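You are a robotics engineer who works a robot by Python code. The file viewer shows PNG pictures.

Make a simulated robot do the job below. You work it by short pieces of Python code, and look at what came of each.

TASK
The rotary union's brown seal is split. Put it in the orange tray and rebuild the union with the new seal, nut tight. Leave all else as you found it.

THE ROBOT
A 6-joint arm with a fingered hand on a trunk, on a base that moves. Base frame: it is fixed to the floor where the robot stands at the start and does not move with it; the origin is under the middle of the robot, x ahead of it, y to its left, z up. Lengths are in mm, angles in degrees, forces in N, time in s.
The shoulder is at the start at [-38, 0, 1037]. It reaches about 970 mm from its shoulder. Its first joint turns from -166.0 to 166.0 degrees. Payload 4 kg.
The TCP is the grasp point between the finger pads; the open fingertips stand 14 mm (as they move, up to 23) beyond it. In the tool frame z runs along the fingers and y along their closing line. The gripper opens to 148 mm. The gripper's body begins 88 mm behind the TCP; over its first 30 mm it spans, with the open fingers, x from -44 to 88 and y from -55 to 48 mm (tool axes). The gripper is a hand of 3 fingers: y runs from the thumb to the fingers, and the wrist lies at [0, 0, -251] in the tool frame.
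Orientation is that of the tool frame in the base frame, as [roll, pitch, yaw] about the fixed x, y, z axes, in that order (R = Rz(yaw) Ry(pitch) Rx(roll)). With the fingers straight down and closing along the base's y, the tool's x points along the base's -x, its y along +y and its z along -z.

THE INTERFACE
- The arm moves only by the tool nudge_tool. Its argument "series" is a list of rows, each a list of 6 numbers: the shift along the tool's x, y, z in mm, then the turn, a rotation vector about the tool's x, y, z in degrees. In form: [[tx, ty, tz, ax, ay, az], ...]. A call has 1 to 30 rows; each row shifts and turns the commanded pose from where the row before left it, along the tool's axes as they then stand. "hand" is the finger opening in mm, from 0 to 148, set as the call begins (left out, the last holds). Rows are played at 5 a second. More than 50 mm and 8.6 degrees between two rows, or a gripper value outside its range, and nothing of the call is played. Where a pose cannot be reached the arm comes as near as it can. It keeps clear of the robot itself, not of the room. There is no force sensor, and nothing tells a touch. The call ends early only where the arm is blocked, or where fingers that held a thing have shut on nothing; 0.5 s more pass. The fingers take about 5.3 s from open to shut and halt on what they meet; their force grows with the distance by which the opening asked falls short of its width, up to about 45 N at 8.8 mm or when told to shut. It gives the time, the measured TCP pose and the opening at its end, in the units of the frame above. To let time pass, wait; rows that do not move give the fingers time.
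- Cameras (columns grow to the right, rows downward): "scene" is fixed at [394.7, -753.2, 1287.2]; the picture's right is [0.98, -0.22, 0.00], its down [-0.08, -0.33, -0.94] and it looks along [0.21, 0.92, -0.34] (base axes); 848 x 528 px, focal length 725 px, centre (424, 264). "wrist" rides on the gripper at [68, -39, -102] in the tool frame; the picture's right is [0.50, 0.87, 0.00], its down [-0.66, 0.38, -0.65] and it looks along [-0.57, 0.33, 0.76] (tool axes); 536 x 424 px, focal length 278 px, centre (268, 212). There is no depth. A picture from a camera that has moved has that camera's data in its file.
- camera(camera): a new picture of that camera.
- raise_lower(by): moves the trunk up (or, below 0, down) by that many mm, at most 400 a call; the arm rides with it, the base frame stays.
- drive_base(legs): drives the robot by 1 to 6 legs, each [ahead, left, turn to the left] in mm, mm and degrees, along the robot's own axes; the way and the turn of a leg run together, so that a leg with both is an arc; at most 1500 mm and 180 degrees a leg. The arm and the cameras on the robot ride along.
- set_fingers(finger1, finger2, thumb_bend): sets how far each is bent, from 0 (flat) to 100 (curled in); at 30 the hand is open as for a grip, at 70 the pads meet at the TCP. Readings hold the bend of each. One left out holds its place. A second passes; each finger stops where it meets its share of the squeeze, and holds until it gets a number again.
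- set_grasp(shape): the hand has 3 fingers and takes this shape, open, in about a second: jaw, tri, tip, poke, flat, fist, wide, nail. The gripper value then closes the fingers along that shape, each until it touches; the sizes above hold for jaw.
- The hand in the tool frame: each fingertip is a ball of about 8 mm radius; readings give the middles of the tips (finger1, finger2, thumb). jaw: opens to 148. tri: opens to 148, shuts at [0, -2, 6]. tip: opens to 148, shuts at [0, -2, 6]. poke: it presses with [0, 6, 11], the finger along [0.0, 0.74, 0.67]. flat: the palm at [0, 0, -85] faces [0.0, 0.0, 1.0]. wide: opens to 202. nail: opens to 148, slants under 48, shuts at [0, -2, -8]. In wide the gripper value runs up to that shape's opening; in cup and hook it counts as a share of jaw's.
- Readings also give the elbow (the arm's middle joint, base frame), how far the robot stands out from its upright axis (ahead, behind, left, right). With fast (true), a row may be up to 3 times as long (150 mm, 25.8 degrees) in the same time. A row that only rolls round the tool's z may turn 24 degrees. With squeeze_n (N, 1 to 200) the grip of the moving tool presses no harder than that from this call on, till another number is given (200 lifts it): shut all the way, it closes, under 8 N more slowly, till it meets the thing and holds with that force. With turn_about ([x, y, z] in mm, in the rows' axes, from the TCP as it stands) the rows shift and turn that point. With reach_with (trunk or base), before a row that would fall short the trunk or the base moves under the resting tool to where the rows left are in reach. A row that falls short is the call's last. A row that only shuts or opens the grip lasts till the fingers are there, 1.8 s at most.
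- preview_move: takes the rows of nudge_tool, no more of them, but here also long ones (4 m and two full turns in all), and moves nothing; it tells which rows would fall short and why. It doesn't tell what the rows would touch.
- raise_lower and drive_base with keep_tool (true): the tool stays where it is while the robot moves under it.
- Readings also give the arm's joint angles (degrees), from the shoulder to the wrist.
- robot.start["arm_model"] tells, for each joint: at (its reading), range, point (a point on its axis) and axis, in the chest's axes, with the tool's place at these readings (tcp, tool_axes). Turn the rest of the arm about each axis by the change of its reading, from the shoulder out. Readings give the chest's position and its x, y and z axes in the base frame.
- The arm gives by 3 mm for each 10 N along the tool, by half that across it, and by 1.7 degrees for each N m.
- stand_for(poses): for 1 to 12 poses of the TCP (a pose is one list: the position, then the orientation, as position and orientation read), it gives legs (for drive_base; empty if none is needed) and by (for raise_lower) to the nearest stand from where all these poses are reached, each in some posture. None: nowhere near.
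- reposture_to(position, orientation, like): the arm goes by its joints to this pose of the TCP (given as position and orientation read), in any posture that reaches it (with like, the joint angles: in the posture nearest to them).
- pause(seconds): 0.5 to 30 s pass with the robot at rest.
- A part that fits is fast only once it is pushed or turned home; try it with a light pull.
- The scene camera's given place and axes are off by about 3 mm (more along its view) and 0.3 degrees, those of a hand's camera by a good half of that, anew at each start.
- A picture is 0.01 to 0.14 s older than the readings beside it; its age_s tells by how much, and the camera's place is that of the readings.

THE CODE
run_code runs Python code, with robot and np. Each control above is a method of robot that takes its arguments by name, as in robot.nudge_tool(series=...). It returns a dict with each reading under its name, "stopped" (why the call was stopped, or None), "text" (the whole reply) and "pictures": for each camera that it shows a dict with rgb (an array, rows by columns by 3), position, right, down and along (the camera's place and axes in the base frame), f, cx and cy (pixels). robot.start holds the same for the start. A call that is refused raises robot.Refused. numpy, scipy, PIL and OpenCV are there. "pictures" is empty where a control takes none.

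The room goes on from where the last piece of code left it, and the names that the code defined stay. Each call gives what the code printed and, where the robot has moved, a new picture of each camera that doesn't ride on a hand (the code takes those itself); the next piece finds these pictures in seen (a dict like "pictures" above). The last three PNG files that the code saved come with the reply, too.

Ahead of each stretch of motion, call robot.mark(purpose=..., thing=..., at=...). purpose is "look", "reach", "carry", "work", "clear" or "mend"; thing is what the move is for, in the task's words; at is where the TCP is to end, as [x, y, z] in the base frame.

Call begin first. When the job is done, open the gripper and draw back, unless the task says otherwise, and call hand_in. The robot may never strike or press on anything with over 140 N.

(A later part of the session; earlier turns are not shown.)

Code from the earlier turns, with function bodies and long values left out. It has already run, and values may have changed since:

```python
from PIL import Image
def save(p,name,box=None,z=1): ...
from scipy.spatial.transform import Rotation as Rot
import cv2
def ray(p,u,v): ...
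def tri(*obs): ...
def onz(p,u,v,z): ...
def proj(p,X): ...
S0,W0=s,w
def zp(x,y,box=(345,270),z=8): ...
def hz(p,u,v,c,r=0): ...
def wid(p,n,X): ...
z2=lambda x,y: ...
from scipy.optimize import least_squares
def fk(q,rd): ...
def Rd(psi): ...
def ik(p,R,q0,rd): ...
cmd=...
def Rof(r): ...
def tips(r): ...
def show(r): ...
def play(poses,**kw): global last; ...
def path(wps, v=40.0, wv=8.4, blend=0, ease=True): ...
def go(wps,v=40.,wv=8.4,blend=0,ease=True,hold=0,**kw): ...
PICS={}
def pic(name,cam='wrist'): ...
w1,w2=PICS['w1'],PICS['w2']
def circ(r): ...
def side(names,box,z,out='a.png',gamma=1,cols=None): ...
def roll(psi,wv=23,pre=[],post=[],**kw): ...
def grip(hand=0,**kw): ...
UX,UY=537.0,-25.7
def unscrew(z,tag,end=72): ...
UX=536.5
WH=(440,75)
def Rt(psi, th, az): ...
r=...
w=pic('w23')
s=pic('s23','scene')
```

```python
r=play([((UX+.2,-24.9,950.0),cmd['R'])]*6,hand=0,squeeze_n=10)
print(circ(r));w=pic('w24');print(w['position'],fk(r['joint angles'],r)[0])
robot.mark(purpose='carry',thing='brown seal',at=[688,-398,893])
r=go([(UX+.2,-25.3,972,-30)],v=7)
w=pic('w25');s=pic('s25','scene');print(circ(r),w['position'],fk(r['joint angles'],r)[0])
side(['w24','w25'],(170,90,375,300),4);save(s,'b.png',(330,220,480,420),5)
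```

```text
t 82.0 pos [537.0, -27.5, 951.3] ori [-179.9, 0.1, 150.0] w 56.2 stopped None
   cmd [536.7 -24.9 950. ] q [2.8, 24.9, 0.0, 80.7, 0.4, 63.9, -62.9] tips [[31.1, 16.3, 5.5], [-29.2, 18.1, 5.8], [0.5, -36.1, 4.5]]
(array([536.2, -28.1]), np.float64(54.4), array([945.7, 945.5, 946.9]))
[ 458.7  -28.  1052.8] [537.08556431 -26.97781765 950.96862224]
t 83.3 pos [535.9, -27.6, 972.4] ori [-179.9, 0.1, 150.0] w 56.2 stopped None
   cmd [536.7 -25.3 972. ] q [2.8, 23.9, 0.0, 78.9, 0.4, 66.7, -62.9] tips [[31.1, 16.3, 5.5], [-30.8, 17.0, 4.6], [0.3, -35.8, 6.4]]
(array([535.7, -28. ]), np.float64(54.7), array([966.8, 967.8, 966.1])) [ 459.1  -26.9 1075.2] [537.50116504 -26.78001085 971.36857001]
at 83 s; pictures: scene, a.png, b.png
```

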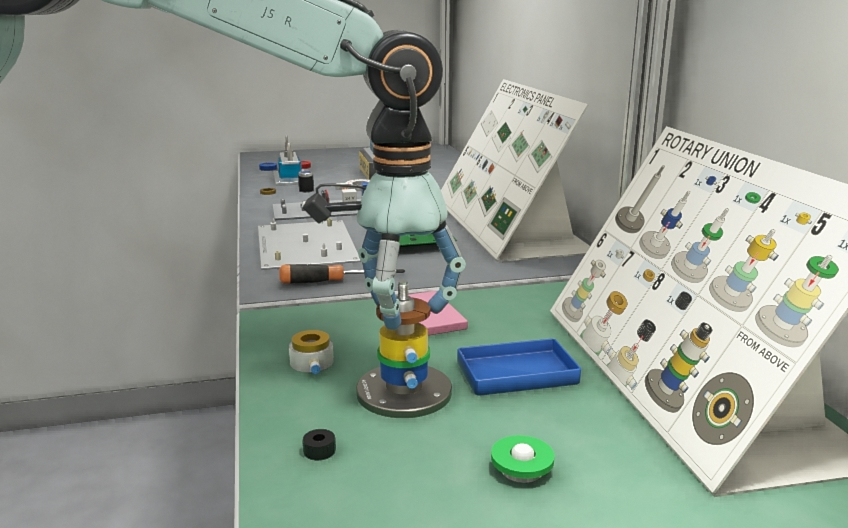

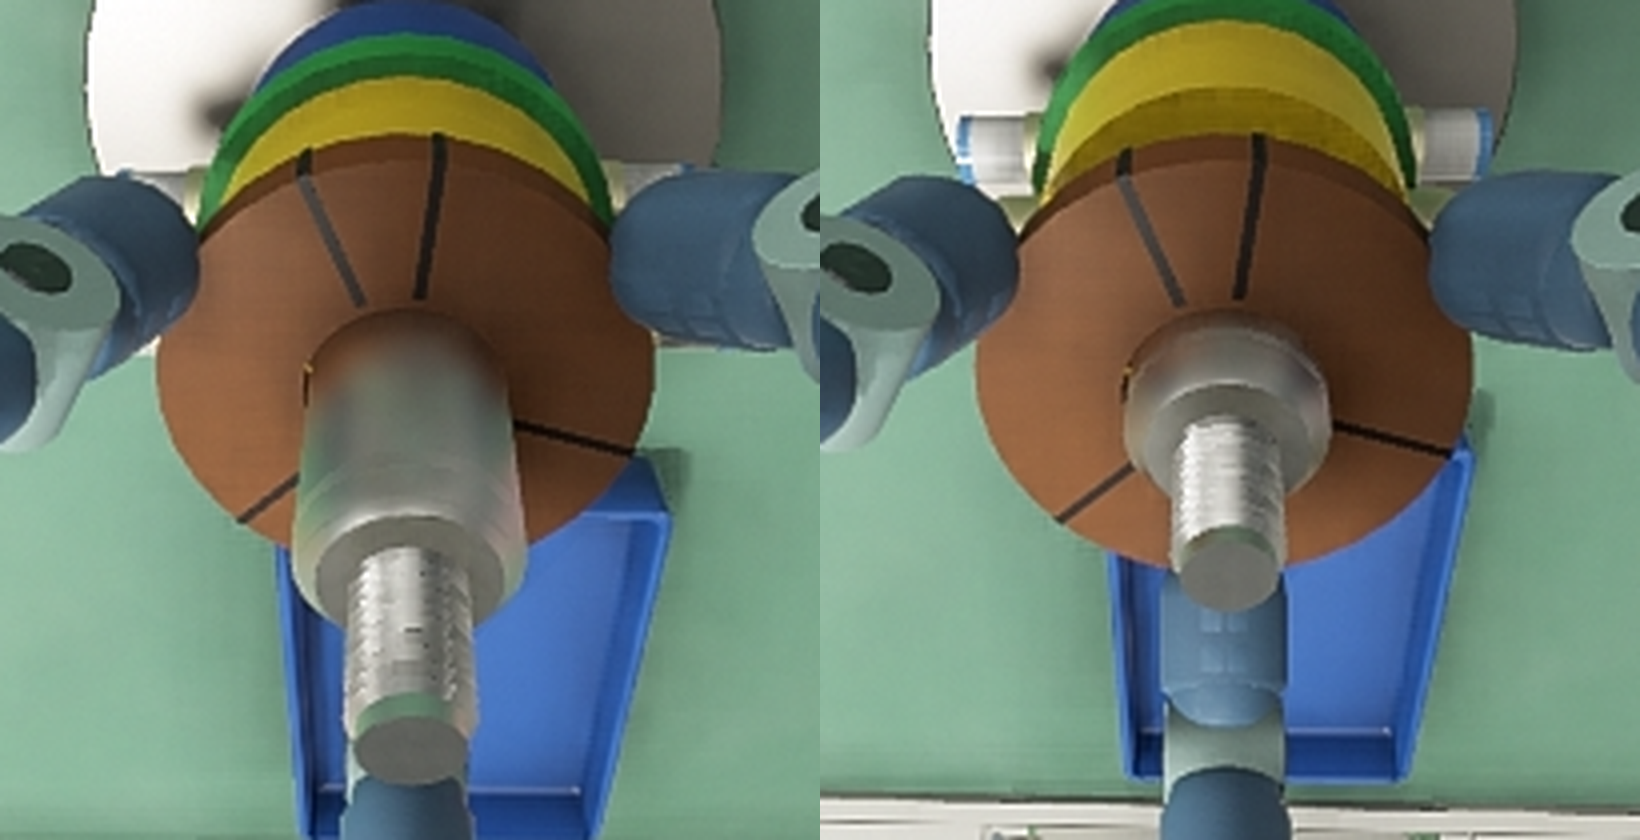

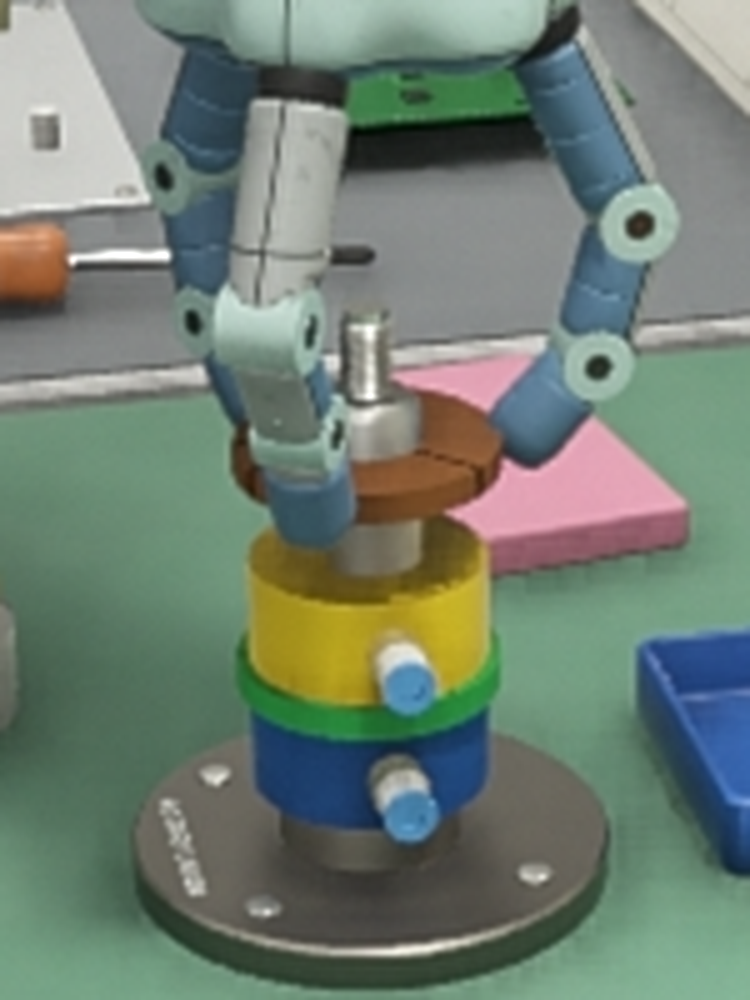

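```python
cmd['th']=0.
def go5(wps,blend=2,az=-30,**kw):
    # wps: (x,y,z,psi,th,speed)
    pts=np.array([np.r_[cmd['p'],cmd['psi'],cmd['th']]]+[q[:5] for q in wps],float);ts=[0]
    for a,b,q in zip(pts,pts[1:],wps): ts.append(ts[-1]+max(np.linalg.norm(b[:3]-a[:3])/q[5],np.linalg.norm(b[3:]-a[3:])/8,1e-3))
    n=int(np.ceil(ts[-1]+blend));o=[]
    for k in range(1,n+1):
        t=k/n*(ts[-1]+blend)-np.linspace(0,blend,41);o.append([np.interp(t,ts,pts[:,j]).mean() for j in range(5)])
    pv=kw.get('preview',False)
    r=play([(q[:3],Rt(q[3],q[4],az)) for q in o],**kw)
    if not pv: cmd['psi'],cmd['th']=o[-1][3:]
    return r
wp=[(UX+.2,-25.3,992,-30,0,10),(UX+.2,-25.3,1022,-30,0,18),(542,-45,1032,-32,2,30),(610,-240,1015,-50,22,45),(660,-378,955,-60,32,40)]
print(go5(wp,preview=True)['text'])
r=go5(wp)
w=pic('w26');save(w,'a.png',None,2)
```

```text
every row is in reach
fingertips at the last pose, as now bent (base frame): [[665.0, -347.0, 941.0], [688.0, -395.0, 970.0], [634.0, -400.0, 942.0]]
t 86.7 pos [660.6, -379.0, 955.1] ori [163.0, 27.4, 116.0] w 56.5 stopped None
   cmd [ 660. -378.  955.] q [29.7, 43.6, 0.0, 54.4, 6.1, 41.1, -61.5] tips [[31.1, 17.0, 5.7], [-31.5, 16.7, 6.6], [0.3, -35.8, 6.4]]
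at 87 s; pictures: scene, a.png
```

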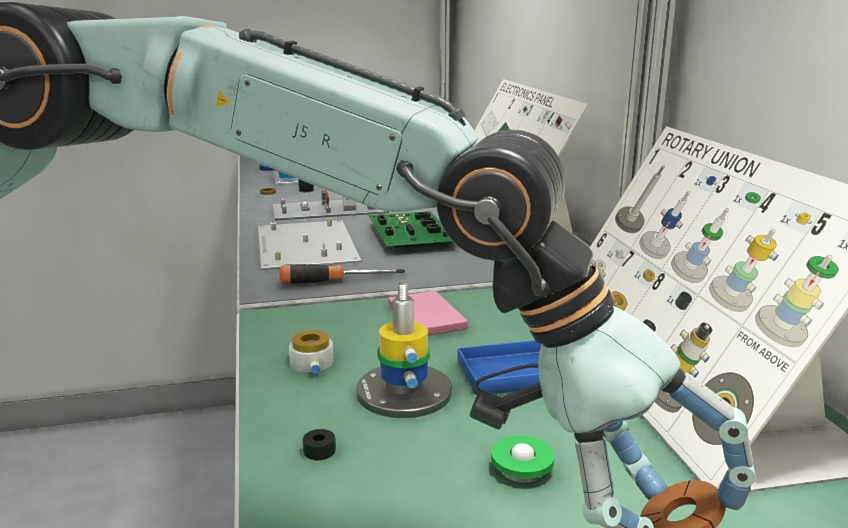

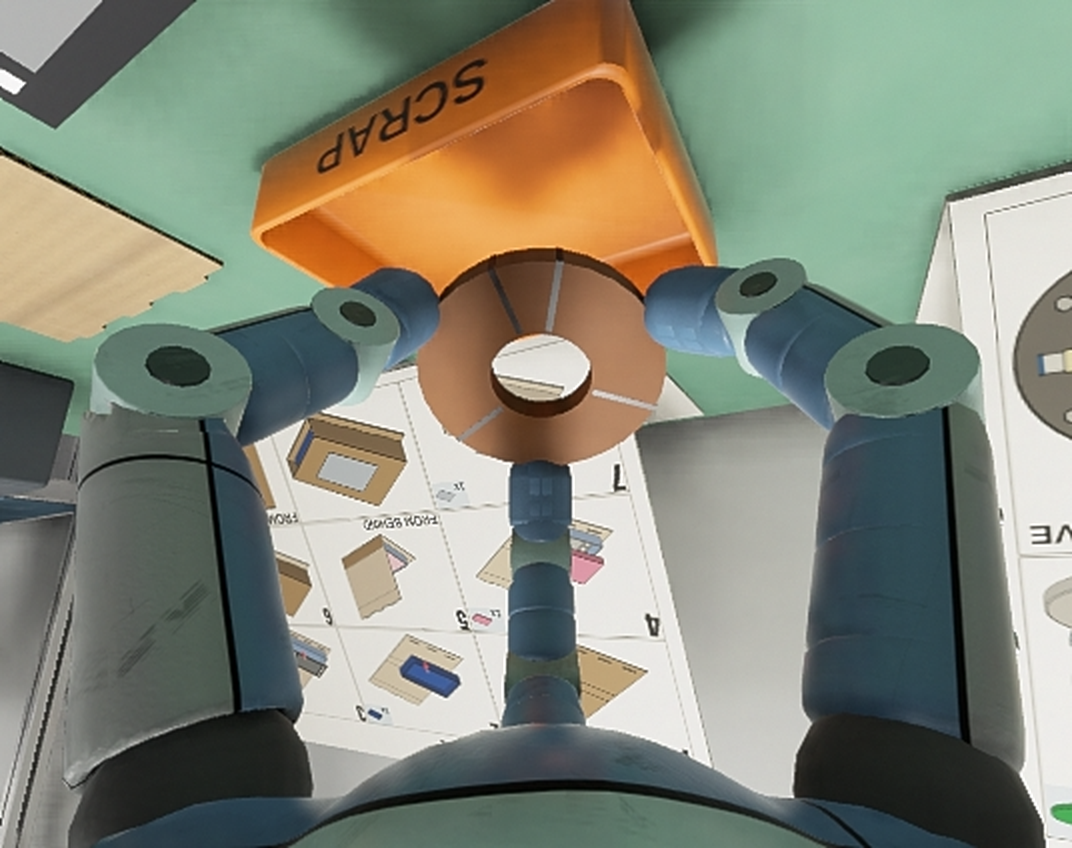

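```python
print(tri((w1,691/2,521/2),(w,(614-5)/2,68/2)),tri((w1,670/2,604/2),(w,(252-5)/2,237/2)))
print('bottom',onz(w,(262-5)/2,158/2,863.5),onz(w,(553-5)/2,0,863.5))
for h in (893,898): print([onz(w,(x-5)/2,y/2,h) for x,y in [(622,58),(248,236),(712,262),(612,76),(262,238)]],[onz(w1,x/2,y/2,h) for x,y in [(806,523),(769,604)]])
# knuckle positions in the tool frame from the scene picture with the seal held
s=PICS['s25'];P=np.array(s['rd']['position'])
for nm,(x,y) in {'mid':(640,222),'dist':(598,367),'tip':(527,428),'lowest':(527,467)}.items():
    o,d=ray(s,330+x/5,220+y/5);X=o+d*(-27.3-o[1])/d[1];print(nm,(X-P).round(1))
def handpts(p,R,extra=0):
    out=[]
    for a in (30,150,270):
        e=np.array([np.cos(np.radians(a)),np.sin(np.radians(a)),0])
        ch=np.array([[35+extra,6],[53+extra*.8,-10],[62+extra*.5,-42],[35,-85]])
        for i in range(3):
            for t in np.linspace(0,1,6):
                q=ch[i]*(1-t)+ch[i+1]*t;out.append(e*q[0]+[0,0,q[1]])
    return np.array(p)+np.array(out)@R.T
def clear(p,R,extra,x0=637,x1=742,y0=-468,y1=-330,h=896):
    H=handpts(p,R,extra);t=np.linspace(0,1,80)[:,None];cs=np.array([[x0,y0],[x1,y0],[x1,y1],[x0,y1],[x0,y0]])
    W=np.vstack([cs[i]*(1-t)+cs[i+1]*t for i in range(4)])
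    d=np.sqrt(((H[:,None,:2]-W[None])**2).sum(-1)+np.clip(H[:,2:3]-h,0,None)**2)
    return round(d.min()-10,1),round(H[:,2].min()-10,1)
for P in [(685,-398,895),(690,-400,895),(695,-402,895),(690,-400,900),(695,-400,900)]:
  for psi in (-60,-45,-30):
    R=Rt(psi,32,-30);print(P,psi,clear(P,R,0),clear(P,R,6))
  print(play([(P,R)],preview=True)['text'].split('\n')[0])
```

```text
(array([ 647.5, -353.1,  878.7]), [5.1, 5.1]) (array([ 639.4, -470.8,  892.6]), [1.4, 1.4])
bottom [ 639.  -472.7  863.5] [ 641.9 -365.8  863.5]
[array([ 641., -349.,  893.]), array([ 639.4, -473.1,  893. ]), array([ 725.2, -350.6,  893. ]), array([ 643.9, -352.5,  893. ]), array([ 642.2, -470.2,  893. ])] [array([ 740.9, -332.8,  893. ]), array([ 743.3, -467. ,  893. ])]
[array([ 637.1, -347.7,  898. ]), array([ 635.5, -466. ,  898. ]), array([ 717.3, -349.2,  898. ]), array([ 639.8, -351. ,  898. ]), array([ 638.2, -463.2,  898. ])] [array([ 737.3, -326.7,  898. ]), array([ 739.5, -458.8,  898. ])]
mid [62.2  0.3 42.6]
dist [53.1  0.3  8.8]
tip [36.8  0.3 -4.4]
lowest [ 36.9   0.3 -13.9]
(685, -398, 895) -60 (np.float64(-8.9), np.float64(870.6)) (np.float64(-8.6), np.float64(869.0))
(685, -398, 895) -45 (np.float64(-3.5), np.float64(866.8)) (np.float64(-6.4), np.float64(864.5))
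(685, -398, 895) -30 (np.float64(-2.2), np.float64(863.8)) (np.float64(-4.0), np.float64(861.1))
every row is in reach
(690, -400, 895) -60 (np.float64(-8.2), np.float64(870.6)) (np.float64(-8.0), np.float64(869.0))
(690, -400, 895) -45 (np.float64(-1.3), np.float64(866.8)) (np.float64(-4.4), np.float64(864.5))
(690, -400, 895) -30 (np.float64(1.1), np.float64(863.8)) (np.float64(-1.6), np.float64(861.1))
every row is in reach
(695, -402, 895) -60 (np.float64(-6.0), np.float64(870.6)) (np.float64(-7.4), np.float64(869.0))
(695, -402, 895) -45 (np.float64(0.1), np.float64(866.8)) (np.float64(-2.9), np.float64(864.5))
(695, -402, 895) -30 (np.float64(2.8), np.float64(863.8)) (np.float64(0.1), np.float64(861.1))
every row is in reach
(690, -400, 900) -60 (np.float64(-6.2), np.float64(875.6)) (np.float64(-7.8), np.float64(874.0))
(690, -400, 900) -45 (np.float64(1.3), np.float64(871.8)) (np.float64(-2.2), np.float64(869.5))
(690, -400, 900) -30 (np.float64(4.0), np.float64(868.8)) (np.float64(0.9), np.float64(866.1))
every row is in reach
(695, -400, 900) -60 (np.float64(-2.5), np.float64(875.6)) (np.float64(-6.2), np.float64(874.0))
(695, -400, 900) -45 (np.float64(1.3), np.float64(871.8)) (np.float64(-2.2), np.float64(869.5))
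(695, -400, 900) -30 (np.float64(4.0), np.float64(868.8)) (np.float64(0.9), np.float64(866.1))
every row is in reach
at 87 s; pictures: scene
```

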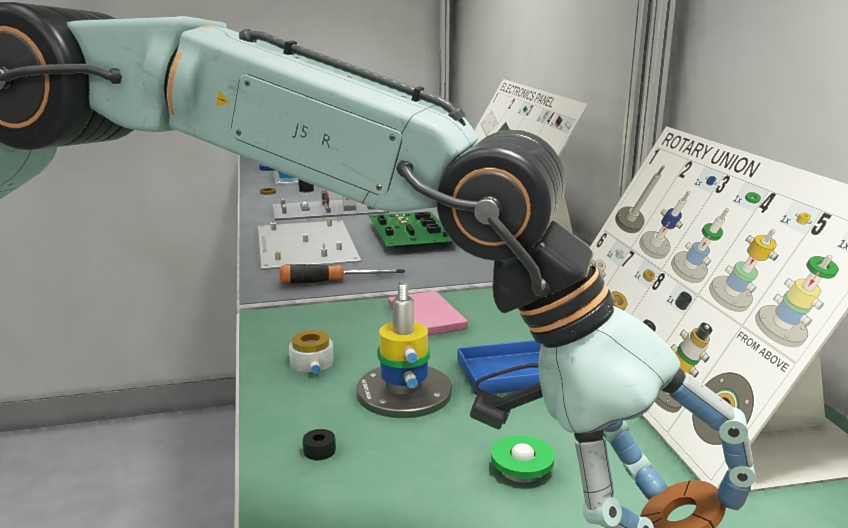

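```python
f5=lambda x,y:(250+x/5-1.5,160+y/5)
print(tri((w1,*f5(485,522)),(w,(618-5)/2,64/2)),tri((w1,*f5(428,710)),(w,(250-5)/2,237/2)))
print([onz(w1,*f5(*q),893) for q in [(485,521),(767,524),(675,712),(428,710)]])
kw=dict(x0=641.5,x1=738,y0=-471,y1=-349.5,h=894)
res=[]
for th in (30,32,35):
  for psi in (-100,-90,-80,-70,-60,-50,-40,-30,-20):
    R=Rt(psi,th,-30)
    for x in (685,690,695,700):
      for y in (-400,-405,-410,-415,-420):
        for z in (892,895,898,901,904,907):
          c=clear((x,y,z),R,5,**kw)
          sc=np.array([x,y,z])+R[:,2]*6
          if c[0]>=2.5 and c[1]>=868.5 and sc[0]+29<735:
              q,e=ik(np.array([x,y,z],float),R,[30,50,0,40,0,50,-120-psi],last)
              if e<.01 and q[3]>33: res.append((z,th,psi,x,y,float(c[0]),float(c[1]),float(q[3]),round(sc[2]-30*np.sin(np.radians(th))-3,1)))
              break
res.sort(key=lambda t:(t[0],-t[5]))
for t in res[:15]: print(t)
```

```text
(array([ 643.2, -350.7,  887.6]), [2.4, 2.4]) (array([ 636.4, -466.4,  895.6]), [1.7, 1.7])
[array([ 638.4, -340.7,  893. ]), array([ 741.9, -342.2,  893. ]), array([ 741.6, -468.6,  893. ]), array([ 636.4, -467.5,  893. ])]
(904, 35, -30, 695, -420, 3.3, 869.2, 39.2, np.float64(878.9))
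(904, 35, -30, 700, -420, 3.3, 869.2, 36.1, np.float64(878.9))
(904, 32, -30, 690, -420, 3.1, 870.6, 33.6, np.float64(880.0))
(904, 32, -40, 685, -420, 2.6, 872.7, 37.0, np.float64(880.0))
(904, 32, -40, 690, -420, 2.6, 872.7, 33.6, np.float64(880.0))
(907, 35, -30, 690, -420, 3.2, 872.2, 41.7, np.float64(881.9))
(907, 35, -40, 685, -420, 2.9, 874.5, 44.3, np.float64(881.9))
(907, 35, -40, 690, -420, 2.9, 874.5, 41.7, np.float64(881.9))
(907, 35, -40, 695, -420, 2.9, 874.5, 38.9, np.float64(881.9))
(907, 35, -40, 700, -420, 2.9, 874.5, 35.8, np.float64(881.9))
(907, 35, -50, 695, -420, 2.6, 877.3, 38.9, np.float64(881.9))
(907, 35, -50, 700, -420, 2.6, 877.3, 35.8, np.float64(881.9))
(907, 35, -20, 700, -415, 2.6, 870.5, 37.6, np.float64(881.9))
(907, 35, -20, 700, -420, 2.6, 870.5, 35.8, np.float64(881.9))
at 87 s; pictures: none, as the robot has not moved
```

```python
from scipy.optimize import differential_evolution
kw=dict(x0=640.5,x1=739,y0=-469,y1=-348,h=892.5)
SH=np.array([-38,0,1037.])
def ev(v):
    x,y,z,psi,th,az=v;R=Rt(psi,th,az);p=np.array([x,y,z])
    c=clear(p,R,4.5,**kw);c0=clear(p,R,0,**kw);sc=p+R[:,2]*6
    reach=np.linalg.norm(p-251*R[:,2]-SH)
    return min(c[0],c0[0]),c[1],sc,reach
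def cost(v):
    c,lo,sc,reach=ev(v)
    return sc[2]+10*(max(0,2.5-c)+max(0,869-lo)+max(0,reach-708)+max(0,sc[0]+33-739)+max(0,-469-(sc[1]-34)))
for seed in (0,1):
    o=differential_evolution(cost,[(670,710),(-440,-385),(885,915),(-110,0),(24,42),(-60,-5)],seed=seed,maxiter=50,popsize=12,tol=1e-5,polish=False)
    print(o.x.round(1),ev(o.x),ik(o.x[:3],Rt(*o.x[3:]),[30,50,0,40,0,50,-120-o.x[3]],last))
for v in [(692,-420,901,-40,32,-30),(692,-422,900,-40,32,-30),(694,-424,899,-38,33,-30)]: print(v,ev(v))
```

```text
[ 697.3 -423.4  900.   -50.4   35.1  -33.3] (np.float64(2.5), np.float64(869.6), array([ 700.14024962, -425.33813661,  895.09437777]), np.float64(707.8985578090536)) (array([ 30.2,  57.6,  -0. ,  36.8,   3.5,  41.5, -69.7]), np.float64(0.0))
[ 685.9 -420.   901.4  -41.4   32.9  -30.6] (np.float64(2.5), np.float64(870.1), array([ 688.67751996, -421.6211281 ,  896.31901086]), np.float64(704.7553342691243)) (array([ 31.1,  56. ,   0. ,  39. ,   6.7,  43.1, -81.2]), np.float64(0.0))
(692, -420, 901, -40, 32, -30) (np.float64(3.2), np.float64(869.9), array([ 694.75354127, -421.58975779,  895.91171142]), np.float64(713.3427292146487))
(692, -422, 900, -40, 32, -30) (np.float64(1.0), np.float64(868.9), array([ 694.75354127, -423.58975779,  894.91171142]), np.float64(714.2290316897571))
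(694, -424, 899, -38, 33, -30) (np.float64(-1.5), np.float64(867.0), array([ 696.83002744, -425.63391711,  893.96797659]), np.float64(712.923833560057))
at 87 s; pictures: none, as the robot has not moved
```

```python
for t in np.linspace(0,1,6):
    v=np.array([684,-414,930,-45,34,-30])*(1-t)+np.array([692,-420,901,-43,33.5,-30])*t;print(ev(v))
wp=[(684,-414,930,-45,34,20),(692,-420,901.5,-43,33.5,8)]
t=go5(wp,preview=True)['text'];print(t)
if t.startswith('every'):
    r=go5(wp)
    w=pic('w27');save(w,'a.png',None,2)
```

```text
(np.float64(16.3), np.float64(899.4), array([ 686.90565156, -415.67757871,  925.02577456]), np.float64(699.262784733489))
(np.float64(12.0), np.float64(893.5), array([ 688.4981286 , -416.87323533,  919.21992629]), np.float64(700.8075307195115))
(np.float64(8.7), np.float64(887.7), array([ 690.09059681, -418.06888685,  913.41409318]), np.float64(702.4010978218291))
(np.float64(6.5), np.float64(881.8), array([ 691.68305622, -419.26453328,  907.60827527]), np.float64(704.0431726321547))
(np.float64(4.4), np.float64(875.9), array([ 693.27550684, -420.46017465,  901.80247256]), np.float64(705.733434623599))
(np.float64(2.2), np.float64(870.1), array([ 694.8679487 , -421.65581096,  895.99668507]), np.float64(707.4715564522169))
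every row is in reach
fingertips at the last pose, as now bent (base frame): [[688.0, -392.0, 884.0], [724.0, -429.0, 916.0], [672.0, -450.0, 893.0]]
t 88.9 pos [691.2, -420.7, 901.4] ori [171.6, 32.4, 134.6] w 56.6 stopped None
   cmd [ 692.  -420.   901.5] q [31.0, 57.9, 0.0, 35.4, 6.9, 44.5, -79.4] tips [[31.0, 17.3, 6.1], [-30.4, 16.8, 5.0], [0.3, -35.8, 6.4]]
at 89 s; pictures: scene, a.png
```

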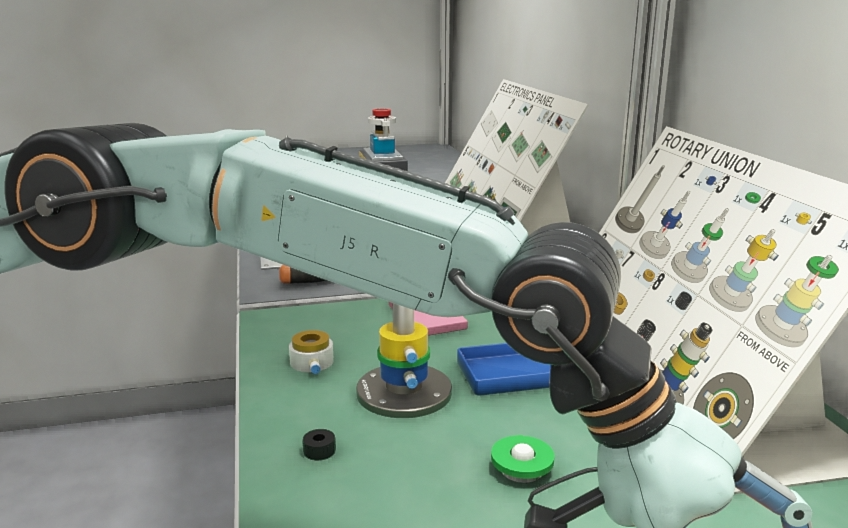

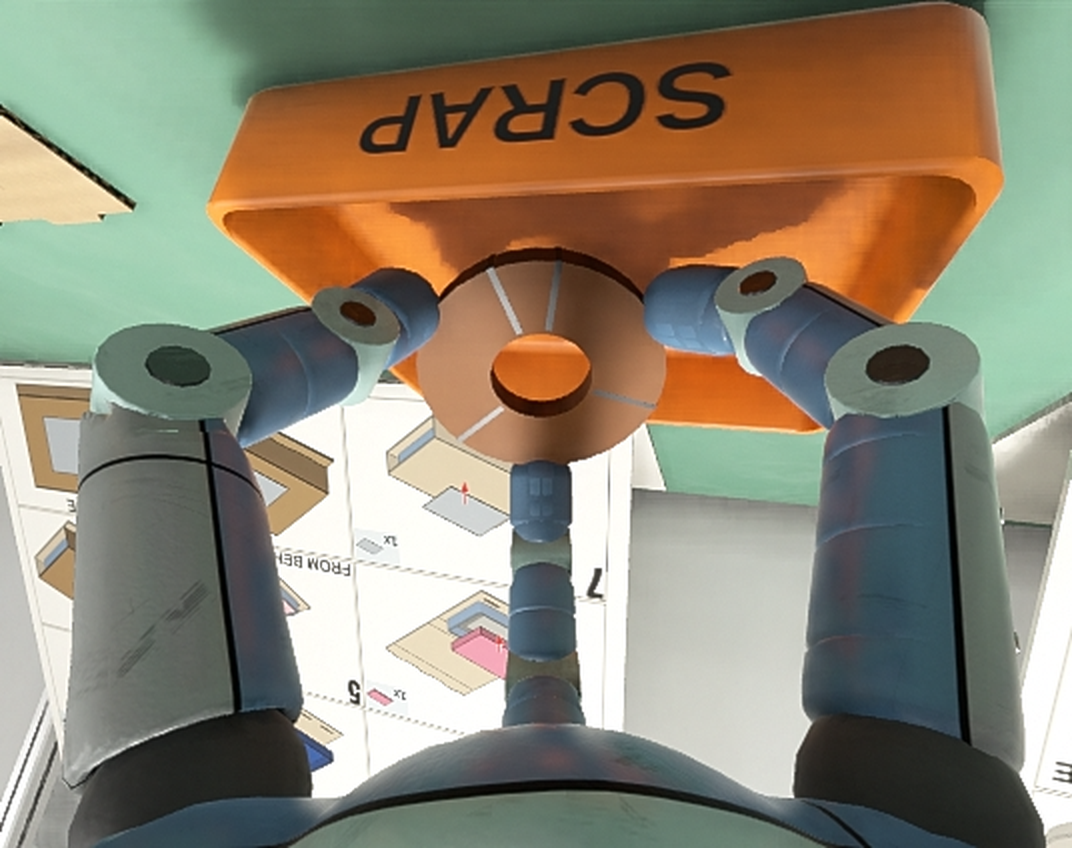

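```python
robot.mark(purpose='clear',thing='brown seal',at=[680,-410,940])
r=play([(cmd['p'],cmd['R'])]*2,hand=67)
w=pic('w28');save(w,'a.png',None,2)
```

```text
t 90.0 pos [691.3, -420.8, 901.1] ori [171.6, 32.4, 134.6] w 66.5 stopped None
   cmd [ 692.  -420.   901.5] q [31.0, 57.9, 0.0, 35.4, 6.9, 44.5, -79.4] tips [[35.3, 19.8, 6.0], [-36.2, 19.6, 5.8], [-0.3, -40.7, 6.1]]
at 90 s; pictures: scene, a.png
```

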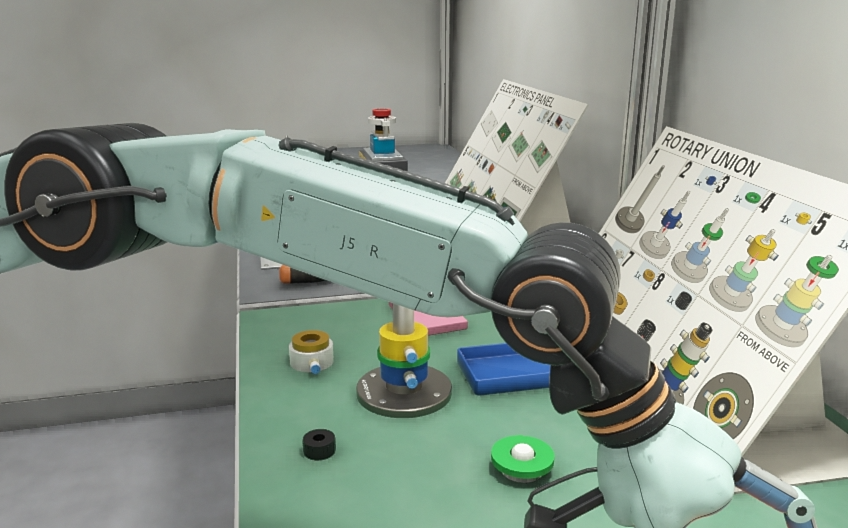

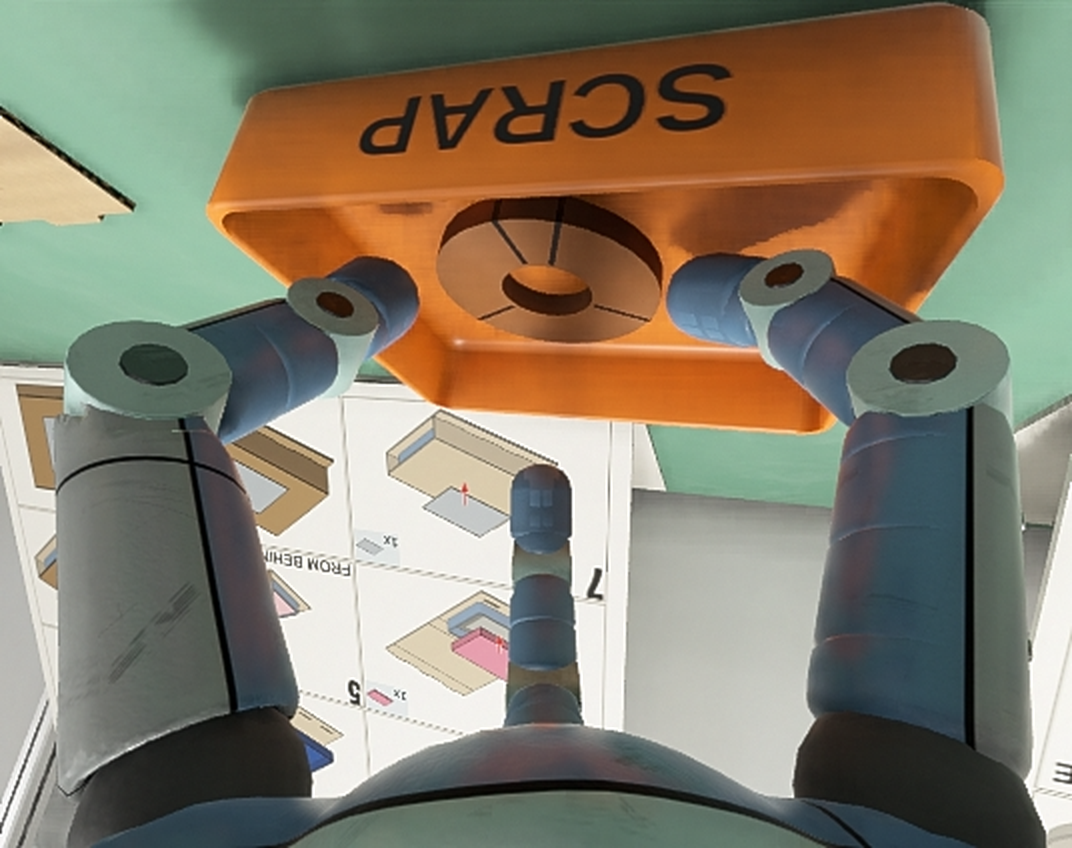

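```python
robot.mark(purpose='reach',thing='new seal',at=[618.5,-195,882])
wp=[(684,-414,930,-43,34,15),(668,-395,958,-43,32,30),(625,-240,950,-32,7,45),(618.5,-193.5,925,-30,0,35),(618.5,-193.5,908,-30,0,20)]
t=go5(wp,preview=True)['text'];print(t)
if t.startswith('every'):
    r=go5(wp)
    w=pic('w29');save(w,'a.png',None,2);s=pic('s29','scene');save(s,'b.png',(450,350,600,500),6)
```

```text
every row is in reach
fingertips at the last pose, as now bent (base frame): [[598.0, -160.0, 903.0], [660.0, -195.0, 903.0], [598.0, -230.0, 903.0]]
t 92.8 pos [618.8, -194.7, 907.7] ori [-179.7, -0.1, 150.0] w 67.5 stopped None
   cmd [ 618.5 -193.5  908. ] q [17.3, 48.9, 0.0, 43.8, 3.0, 77.4, -77.8] tips [[36.1, 20.8, 6.1], [-36.2, 19.6, 5.8], [-0.1, -42.0, 6.1]]
at 93 s; pictures: scene, a.png, b.png
```

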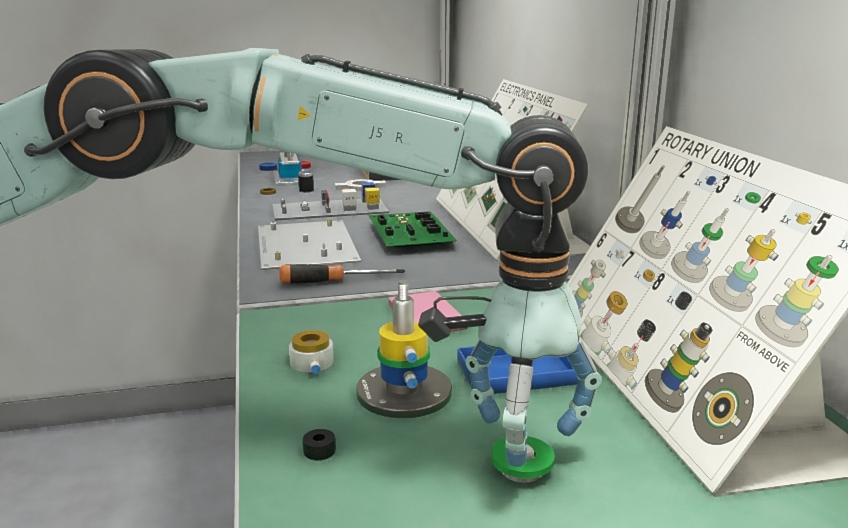

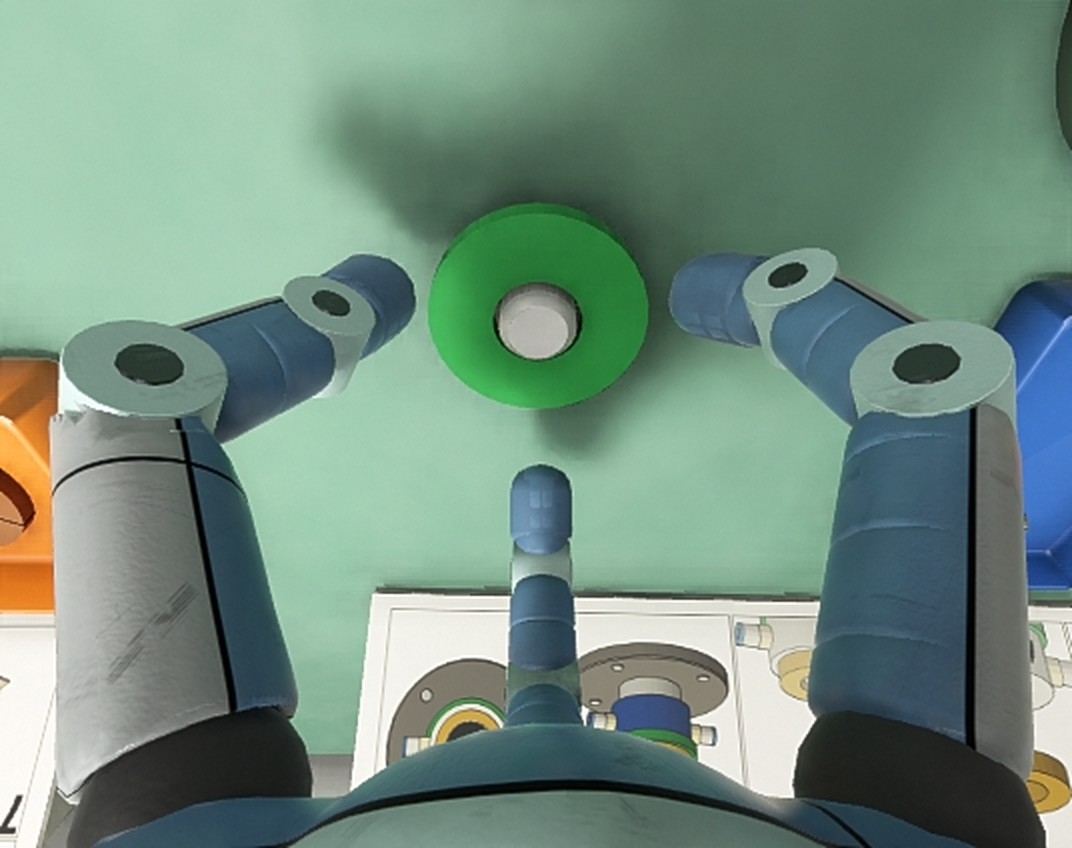

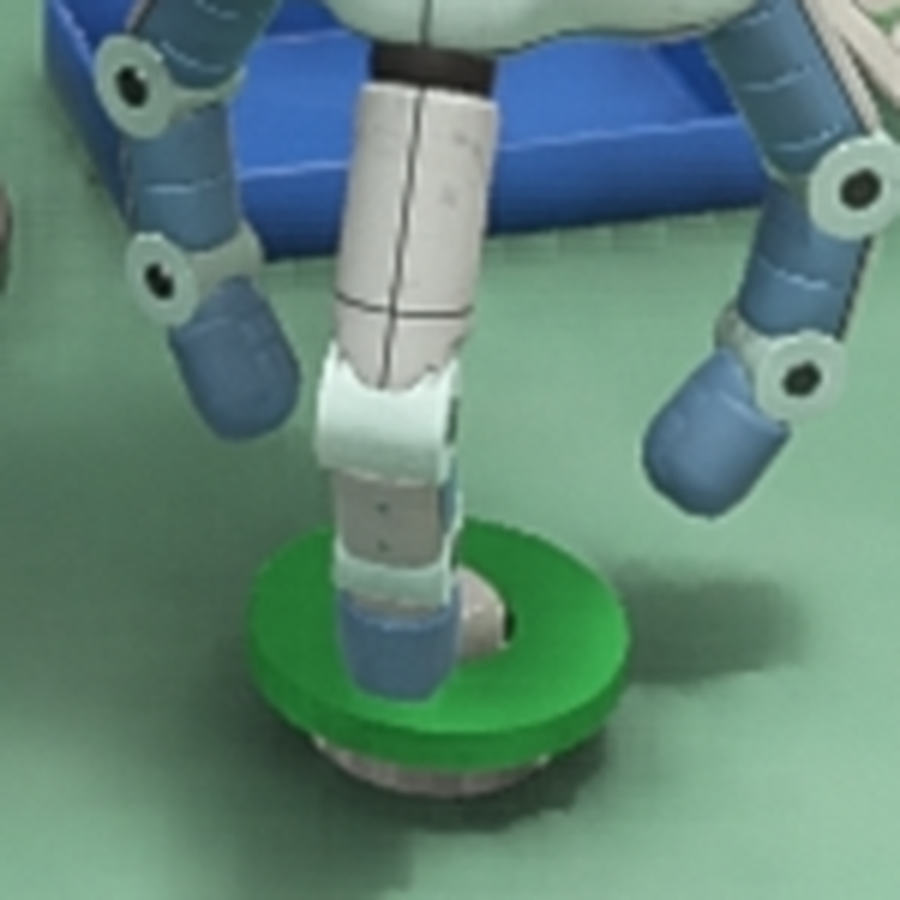

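```python
al=np.array([-0.566,0.3268,0.757]);al/=np.linalg.norm(al);ri=np.array([.5,.866,0]);dn=np.cross(al,ri)
# camera in a frame at the TCP with base axes for psi=-30 (x ahead, y left, z up)
R30=Rd(-30)
CT={'position':R30@np.array([68,-39.26,-102.4])+[0,-1.2,0],'right':R30@ri,'down':R30@dn,'along':R30@al,'f':278.,'cx':268.,'cy':212.}
ang=np.linspace(0,2*np.pi,240,endpoint=False)
def ring(c,r,dz=0): return np.array(c)+np.c_[r*np.cos(ang),r*np.sin(ang),np.full_like(ang,dz)]
def outline(p,fn,seed):
    big=cv2.resize(p['rgb'],None,fx=4,fy=4,interpolation=cv2.INTER_CUBIC).astype(float)
    m=fn(big[...,0],big[...,1],big[...,2]).astype('uint8');m=cv2.morphologyEx(m,cv2.MORPH_OPEN,np.ones((5,5)))
    m=cv2.morphologyEx(m,cv2.MORPH_CLOSE,np.ones((19,19)))
    n,lab=cv2.connectedComponents(m);m=(lab==lab[int(seed[1]*4),int(seed[0]*4)]).astype('uint8')
    cs,_=cv2.findContours(m,cv2.RETR_EXTERNAL,cv2.CHAIN_APPROX_NONE);return (max(cs,key=len)[::4,0]+.5)/4
def sd(poly,pts):
    a=poly;b=np.roll(poly,-1,0);d=b-a;n=np.c_[d[:,1],-d[:,0]];n/=np.linalg.norm(n,axis=1)[:,None]
    if ((a.mean(0)-a)*n).sum()>0:n=-n
    return ((pts[:,None]-a[None])*n[None]).sum(-1).max(1)
from scipy.spatial import ConvexHull
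def fitdisc(pts,x0,r=30,h=7):
    def f(c):
        q=proj(CT,np.vstack([ring(c,r),ring(c,r,-h)]));return sd(q[ConvexHull(q).vertices],pts)
    o=least_squares(f,x0,loss='cauchy',f_scale=.3,diff_step=None);return o.x.round(2),np.median(abs(o.fun)).round(2)
green=lambda R,G,B:(G>1.9*R)&(G>1.5*B)
brown=lambda R,G,B:(R>1.35*G)&(R>1.5*B)&(B>.25*R)
print('new',fitdisc(outline(PICS['w29'],green,(235,155)),[0,0,-28]))
print('old',fitdisc(outline(PICS['w25'],brown,(230,180)),[0,0,-2]))
print('scene',onz(S0,*z2(867,870),879),onz(S0,*z2(867,870),880))
def overlay(name,rings,box,z,out='a.png'):
    im=np.array(Image.fromarray(PICS[name]['rgb']).crop(box).resize(((box[2]-box[0])*z,(box[3]-box[1])*z),Image.LANCZOS))
    for c,r in rings:
        for u,v in (proj(CT,ring(c,r))[::4]-box[:2])*z: cv2.circle(im,(int(u),int(v)),1,(255,0,255),-1)
    Image.fromarray(im).save(out)
```

```text
new (array([ -0.09,  -0.3 , -30.67]), np.float64(0.2))
old (array([ 2.88,  0.37, -9.28]), np.float64(0.58))
scene [ 619.  -194.6  879. ] [ 618.4 -195.9  880. ]
at 93 s; pictures: none, as the robot has not moved
```

```python
overlay('w29',[((-.09,-.3,-30.67),30),((-.09,-.3,-30.67),12),((-.09,-.3,-37.67),30)],(195,85,345,220),6)
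pts=outline(PICS['w25'],brown,(230,180));pts=pts[(pts[:,1]>180)|(abs(pts[:,0]-271)<40)]
pts=pts[~((abs(pts[:,0]-271)<16)&(pts[:,1]>170))]
man=np.array([[1224,133],[1100,161],[1350,162],[976,365],[1473,368],[1060,521],[1170,564],[1290,562],[1452,453]])
man=np.c_[(man[:,0]-820)/4+170,man[:,1]/4+90]
c,e=fitdisc(man,[0,0,-2]);print(c,e)
overlay('w25',[(c,30),(c,12),(c-[0,0,7],30)],(195,105,345,250),6,'b.png')
```

```text
[ 1.28  0.28 -7.43] 0.19
at 93 s; pictures: a.png, b.png
```

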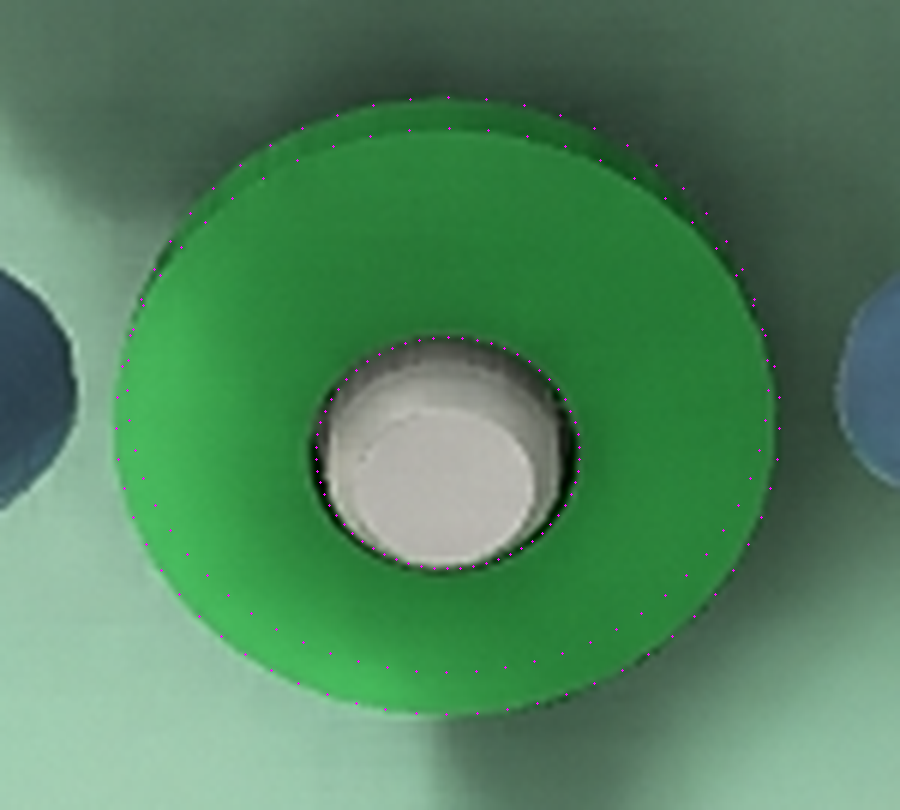

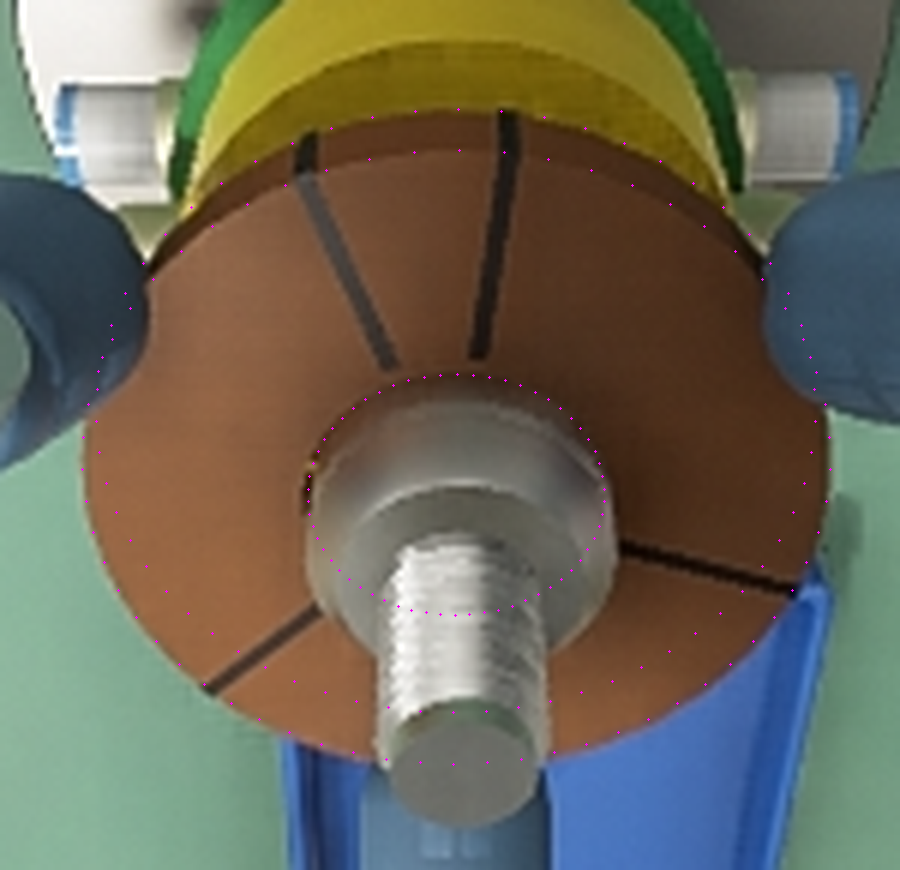

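```python
r=go([(618.2,-194,882.5,-30)],v=9,hand=72)
r=play([(cmd['p'],cmd['R'])]*2,hand=0,squeeze_n=12)
w=pic('w30');s=pic('s30','scene');print(circ(r),w['position'],fk(r['joint angles'],r)[0])
side(['w25','w30'],(170,90,375,300),4);save(s,'b.png',(450,370,600,500),6)
```

```text
t 94.1 pos [618.6, -196.9, 883.6] ori [-179.7, -0.1, 150.0] w 71.2 stopped None
   cmd [ 618.2 -194.   882.5] q [17.3, 49.8, 0.0, 46.0, 3.1, 74.3, -77.9] tips [[36.9, 21.0, 6.0], [-38.1, 21.8, 6.2], [0.5, -43.3, 5.5]]
t 95.5 pos [618.7, -196.9, 883.7] ori [-179.7, -0.1, 150.0] w 56.6 stopped None
   cmd [ 618.2 -194.   882.5] q [17.3, 49.8, 0.0, 46.0, 3.1, 74.3, -77.9] tips [[30.3, 17.4, 5.1], [-30.2, 17.6, 4.9], [-0.3, -35.5, 4.4]]
(array([ 618.5, -197.2]), np.float64(54.3), array([878.6, 878.7, 879.5])) [ 542.  -196.   986.1] [ 619.20617145 -196.26058722  882.89869559]
at 96 s; pictures: scene, a.png, b.png
```

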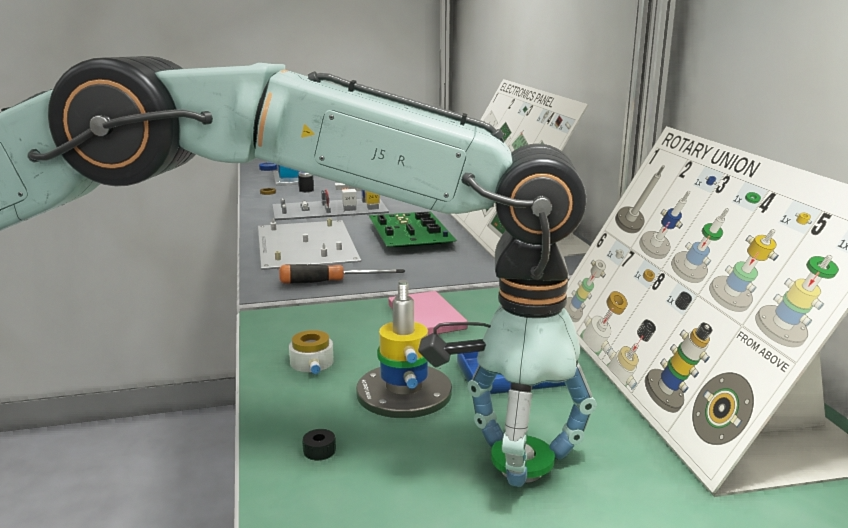

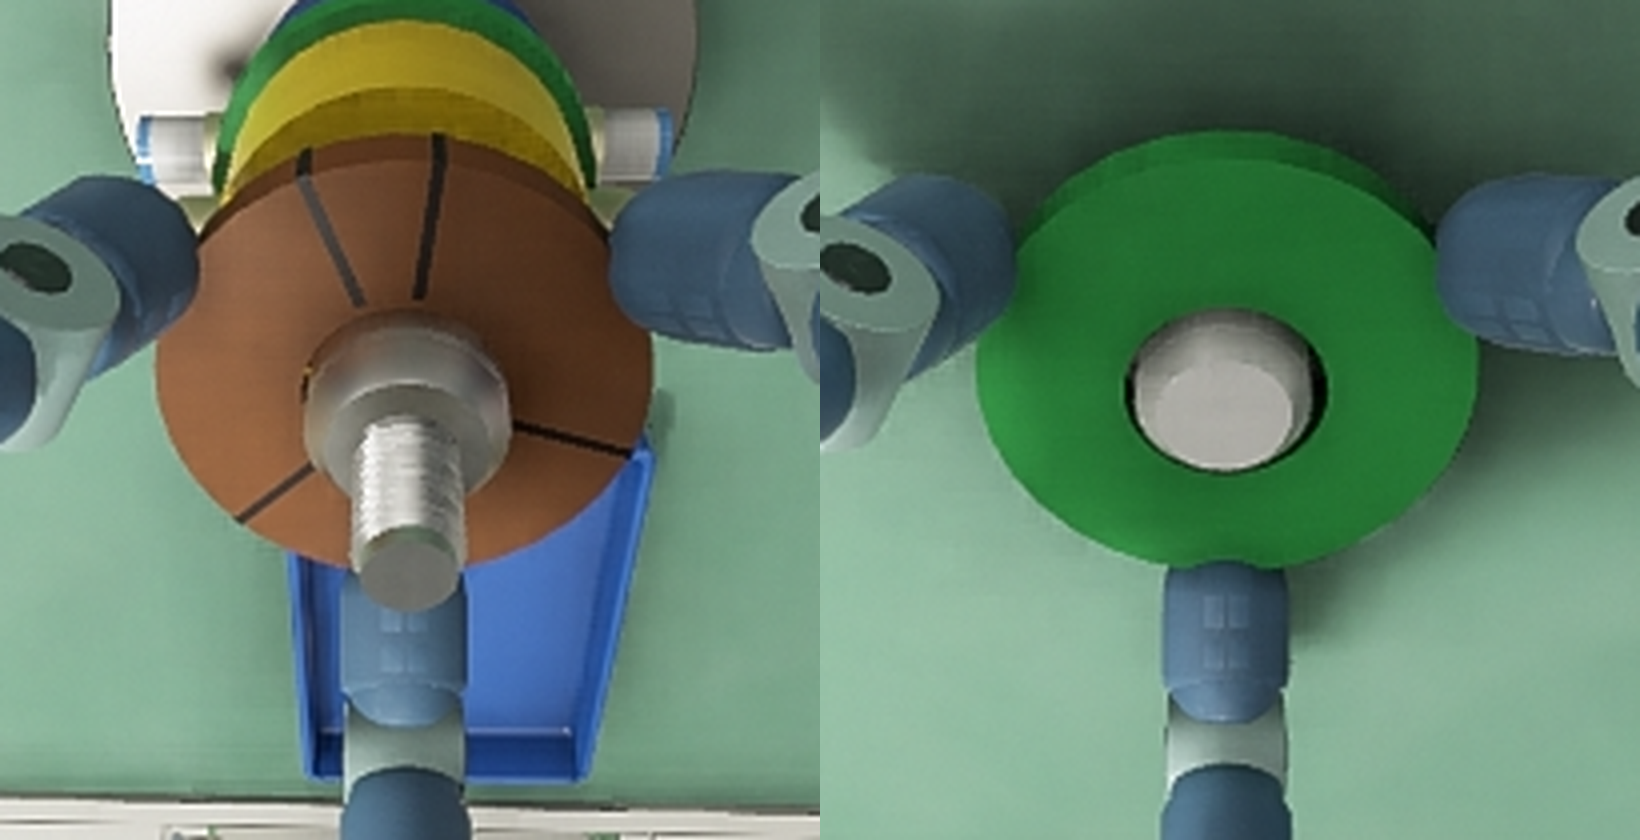

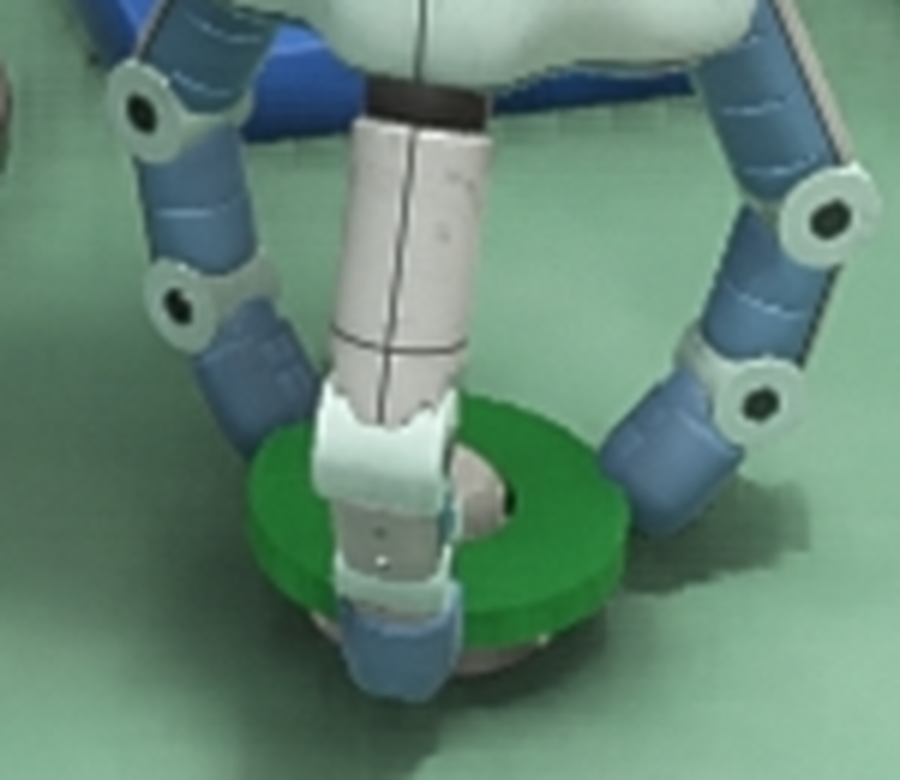

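```python
robot.mark(purpose='carry',thing='new seal',at=[536.6,-27.3,950])
wp=[(618.2,-194,900,-30,8),(615,-188,960,-30,35),(590,-135,1025,-30,40),(542,-38,1034,-30,40),(536.3,-26,1022,-30,20),(536.3,-26,993,-30,11)]
t=go(wp,blend=1.5,preview=True)['text'];print(t)
if t.startswith('every'):
    r=go(wp,blend=1.5)
    w=pic('w31');s=pic('s31','scene');print(circ(r),w['position'],fk(r['joint angles'],r)[0])
    side(['w20','w31'],(170,20,375,260),4);side(['s25','s31'],(350,250,460,380),7,'b.png')
```

```text
every row is in reach
fingertips at the last pose, as now bent (base frame): [[519.0, 3.0, 987.0], [571.0, -27.0, 988.0], [518.0, -58.0, 989.0]]
t 98.6 pos [536.7, -27.4, 993.3] ori [-179.7, -0.1, 150.0] w 56.6 stopped None
   cmd [536.3 -26.  993. ] q [3.0, 23.0, 0.0, 76.8, 0.4, 69.9, -63.1] tips [[31.2, 17.0, 5.1], [-30.2, 17.6, 4.9], [-0.3, -35.5, 4.4]]
(array([536.3, -27.4]), np.float64(54.7), array([988.2, 988.3, 989.1])) [ 459.   -27.2 1096.6] [536.8873275  -28.52715344 992.70498746]
at 99 s; pictures: scene, a.png, b.png
```

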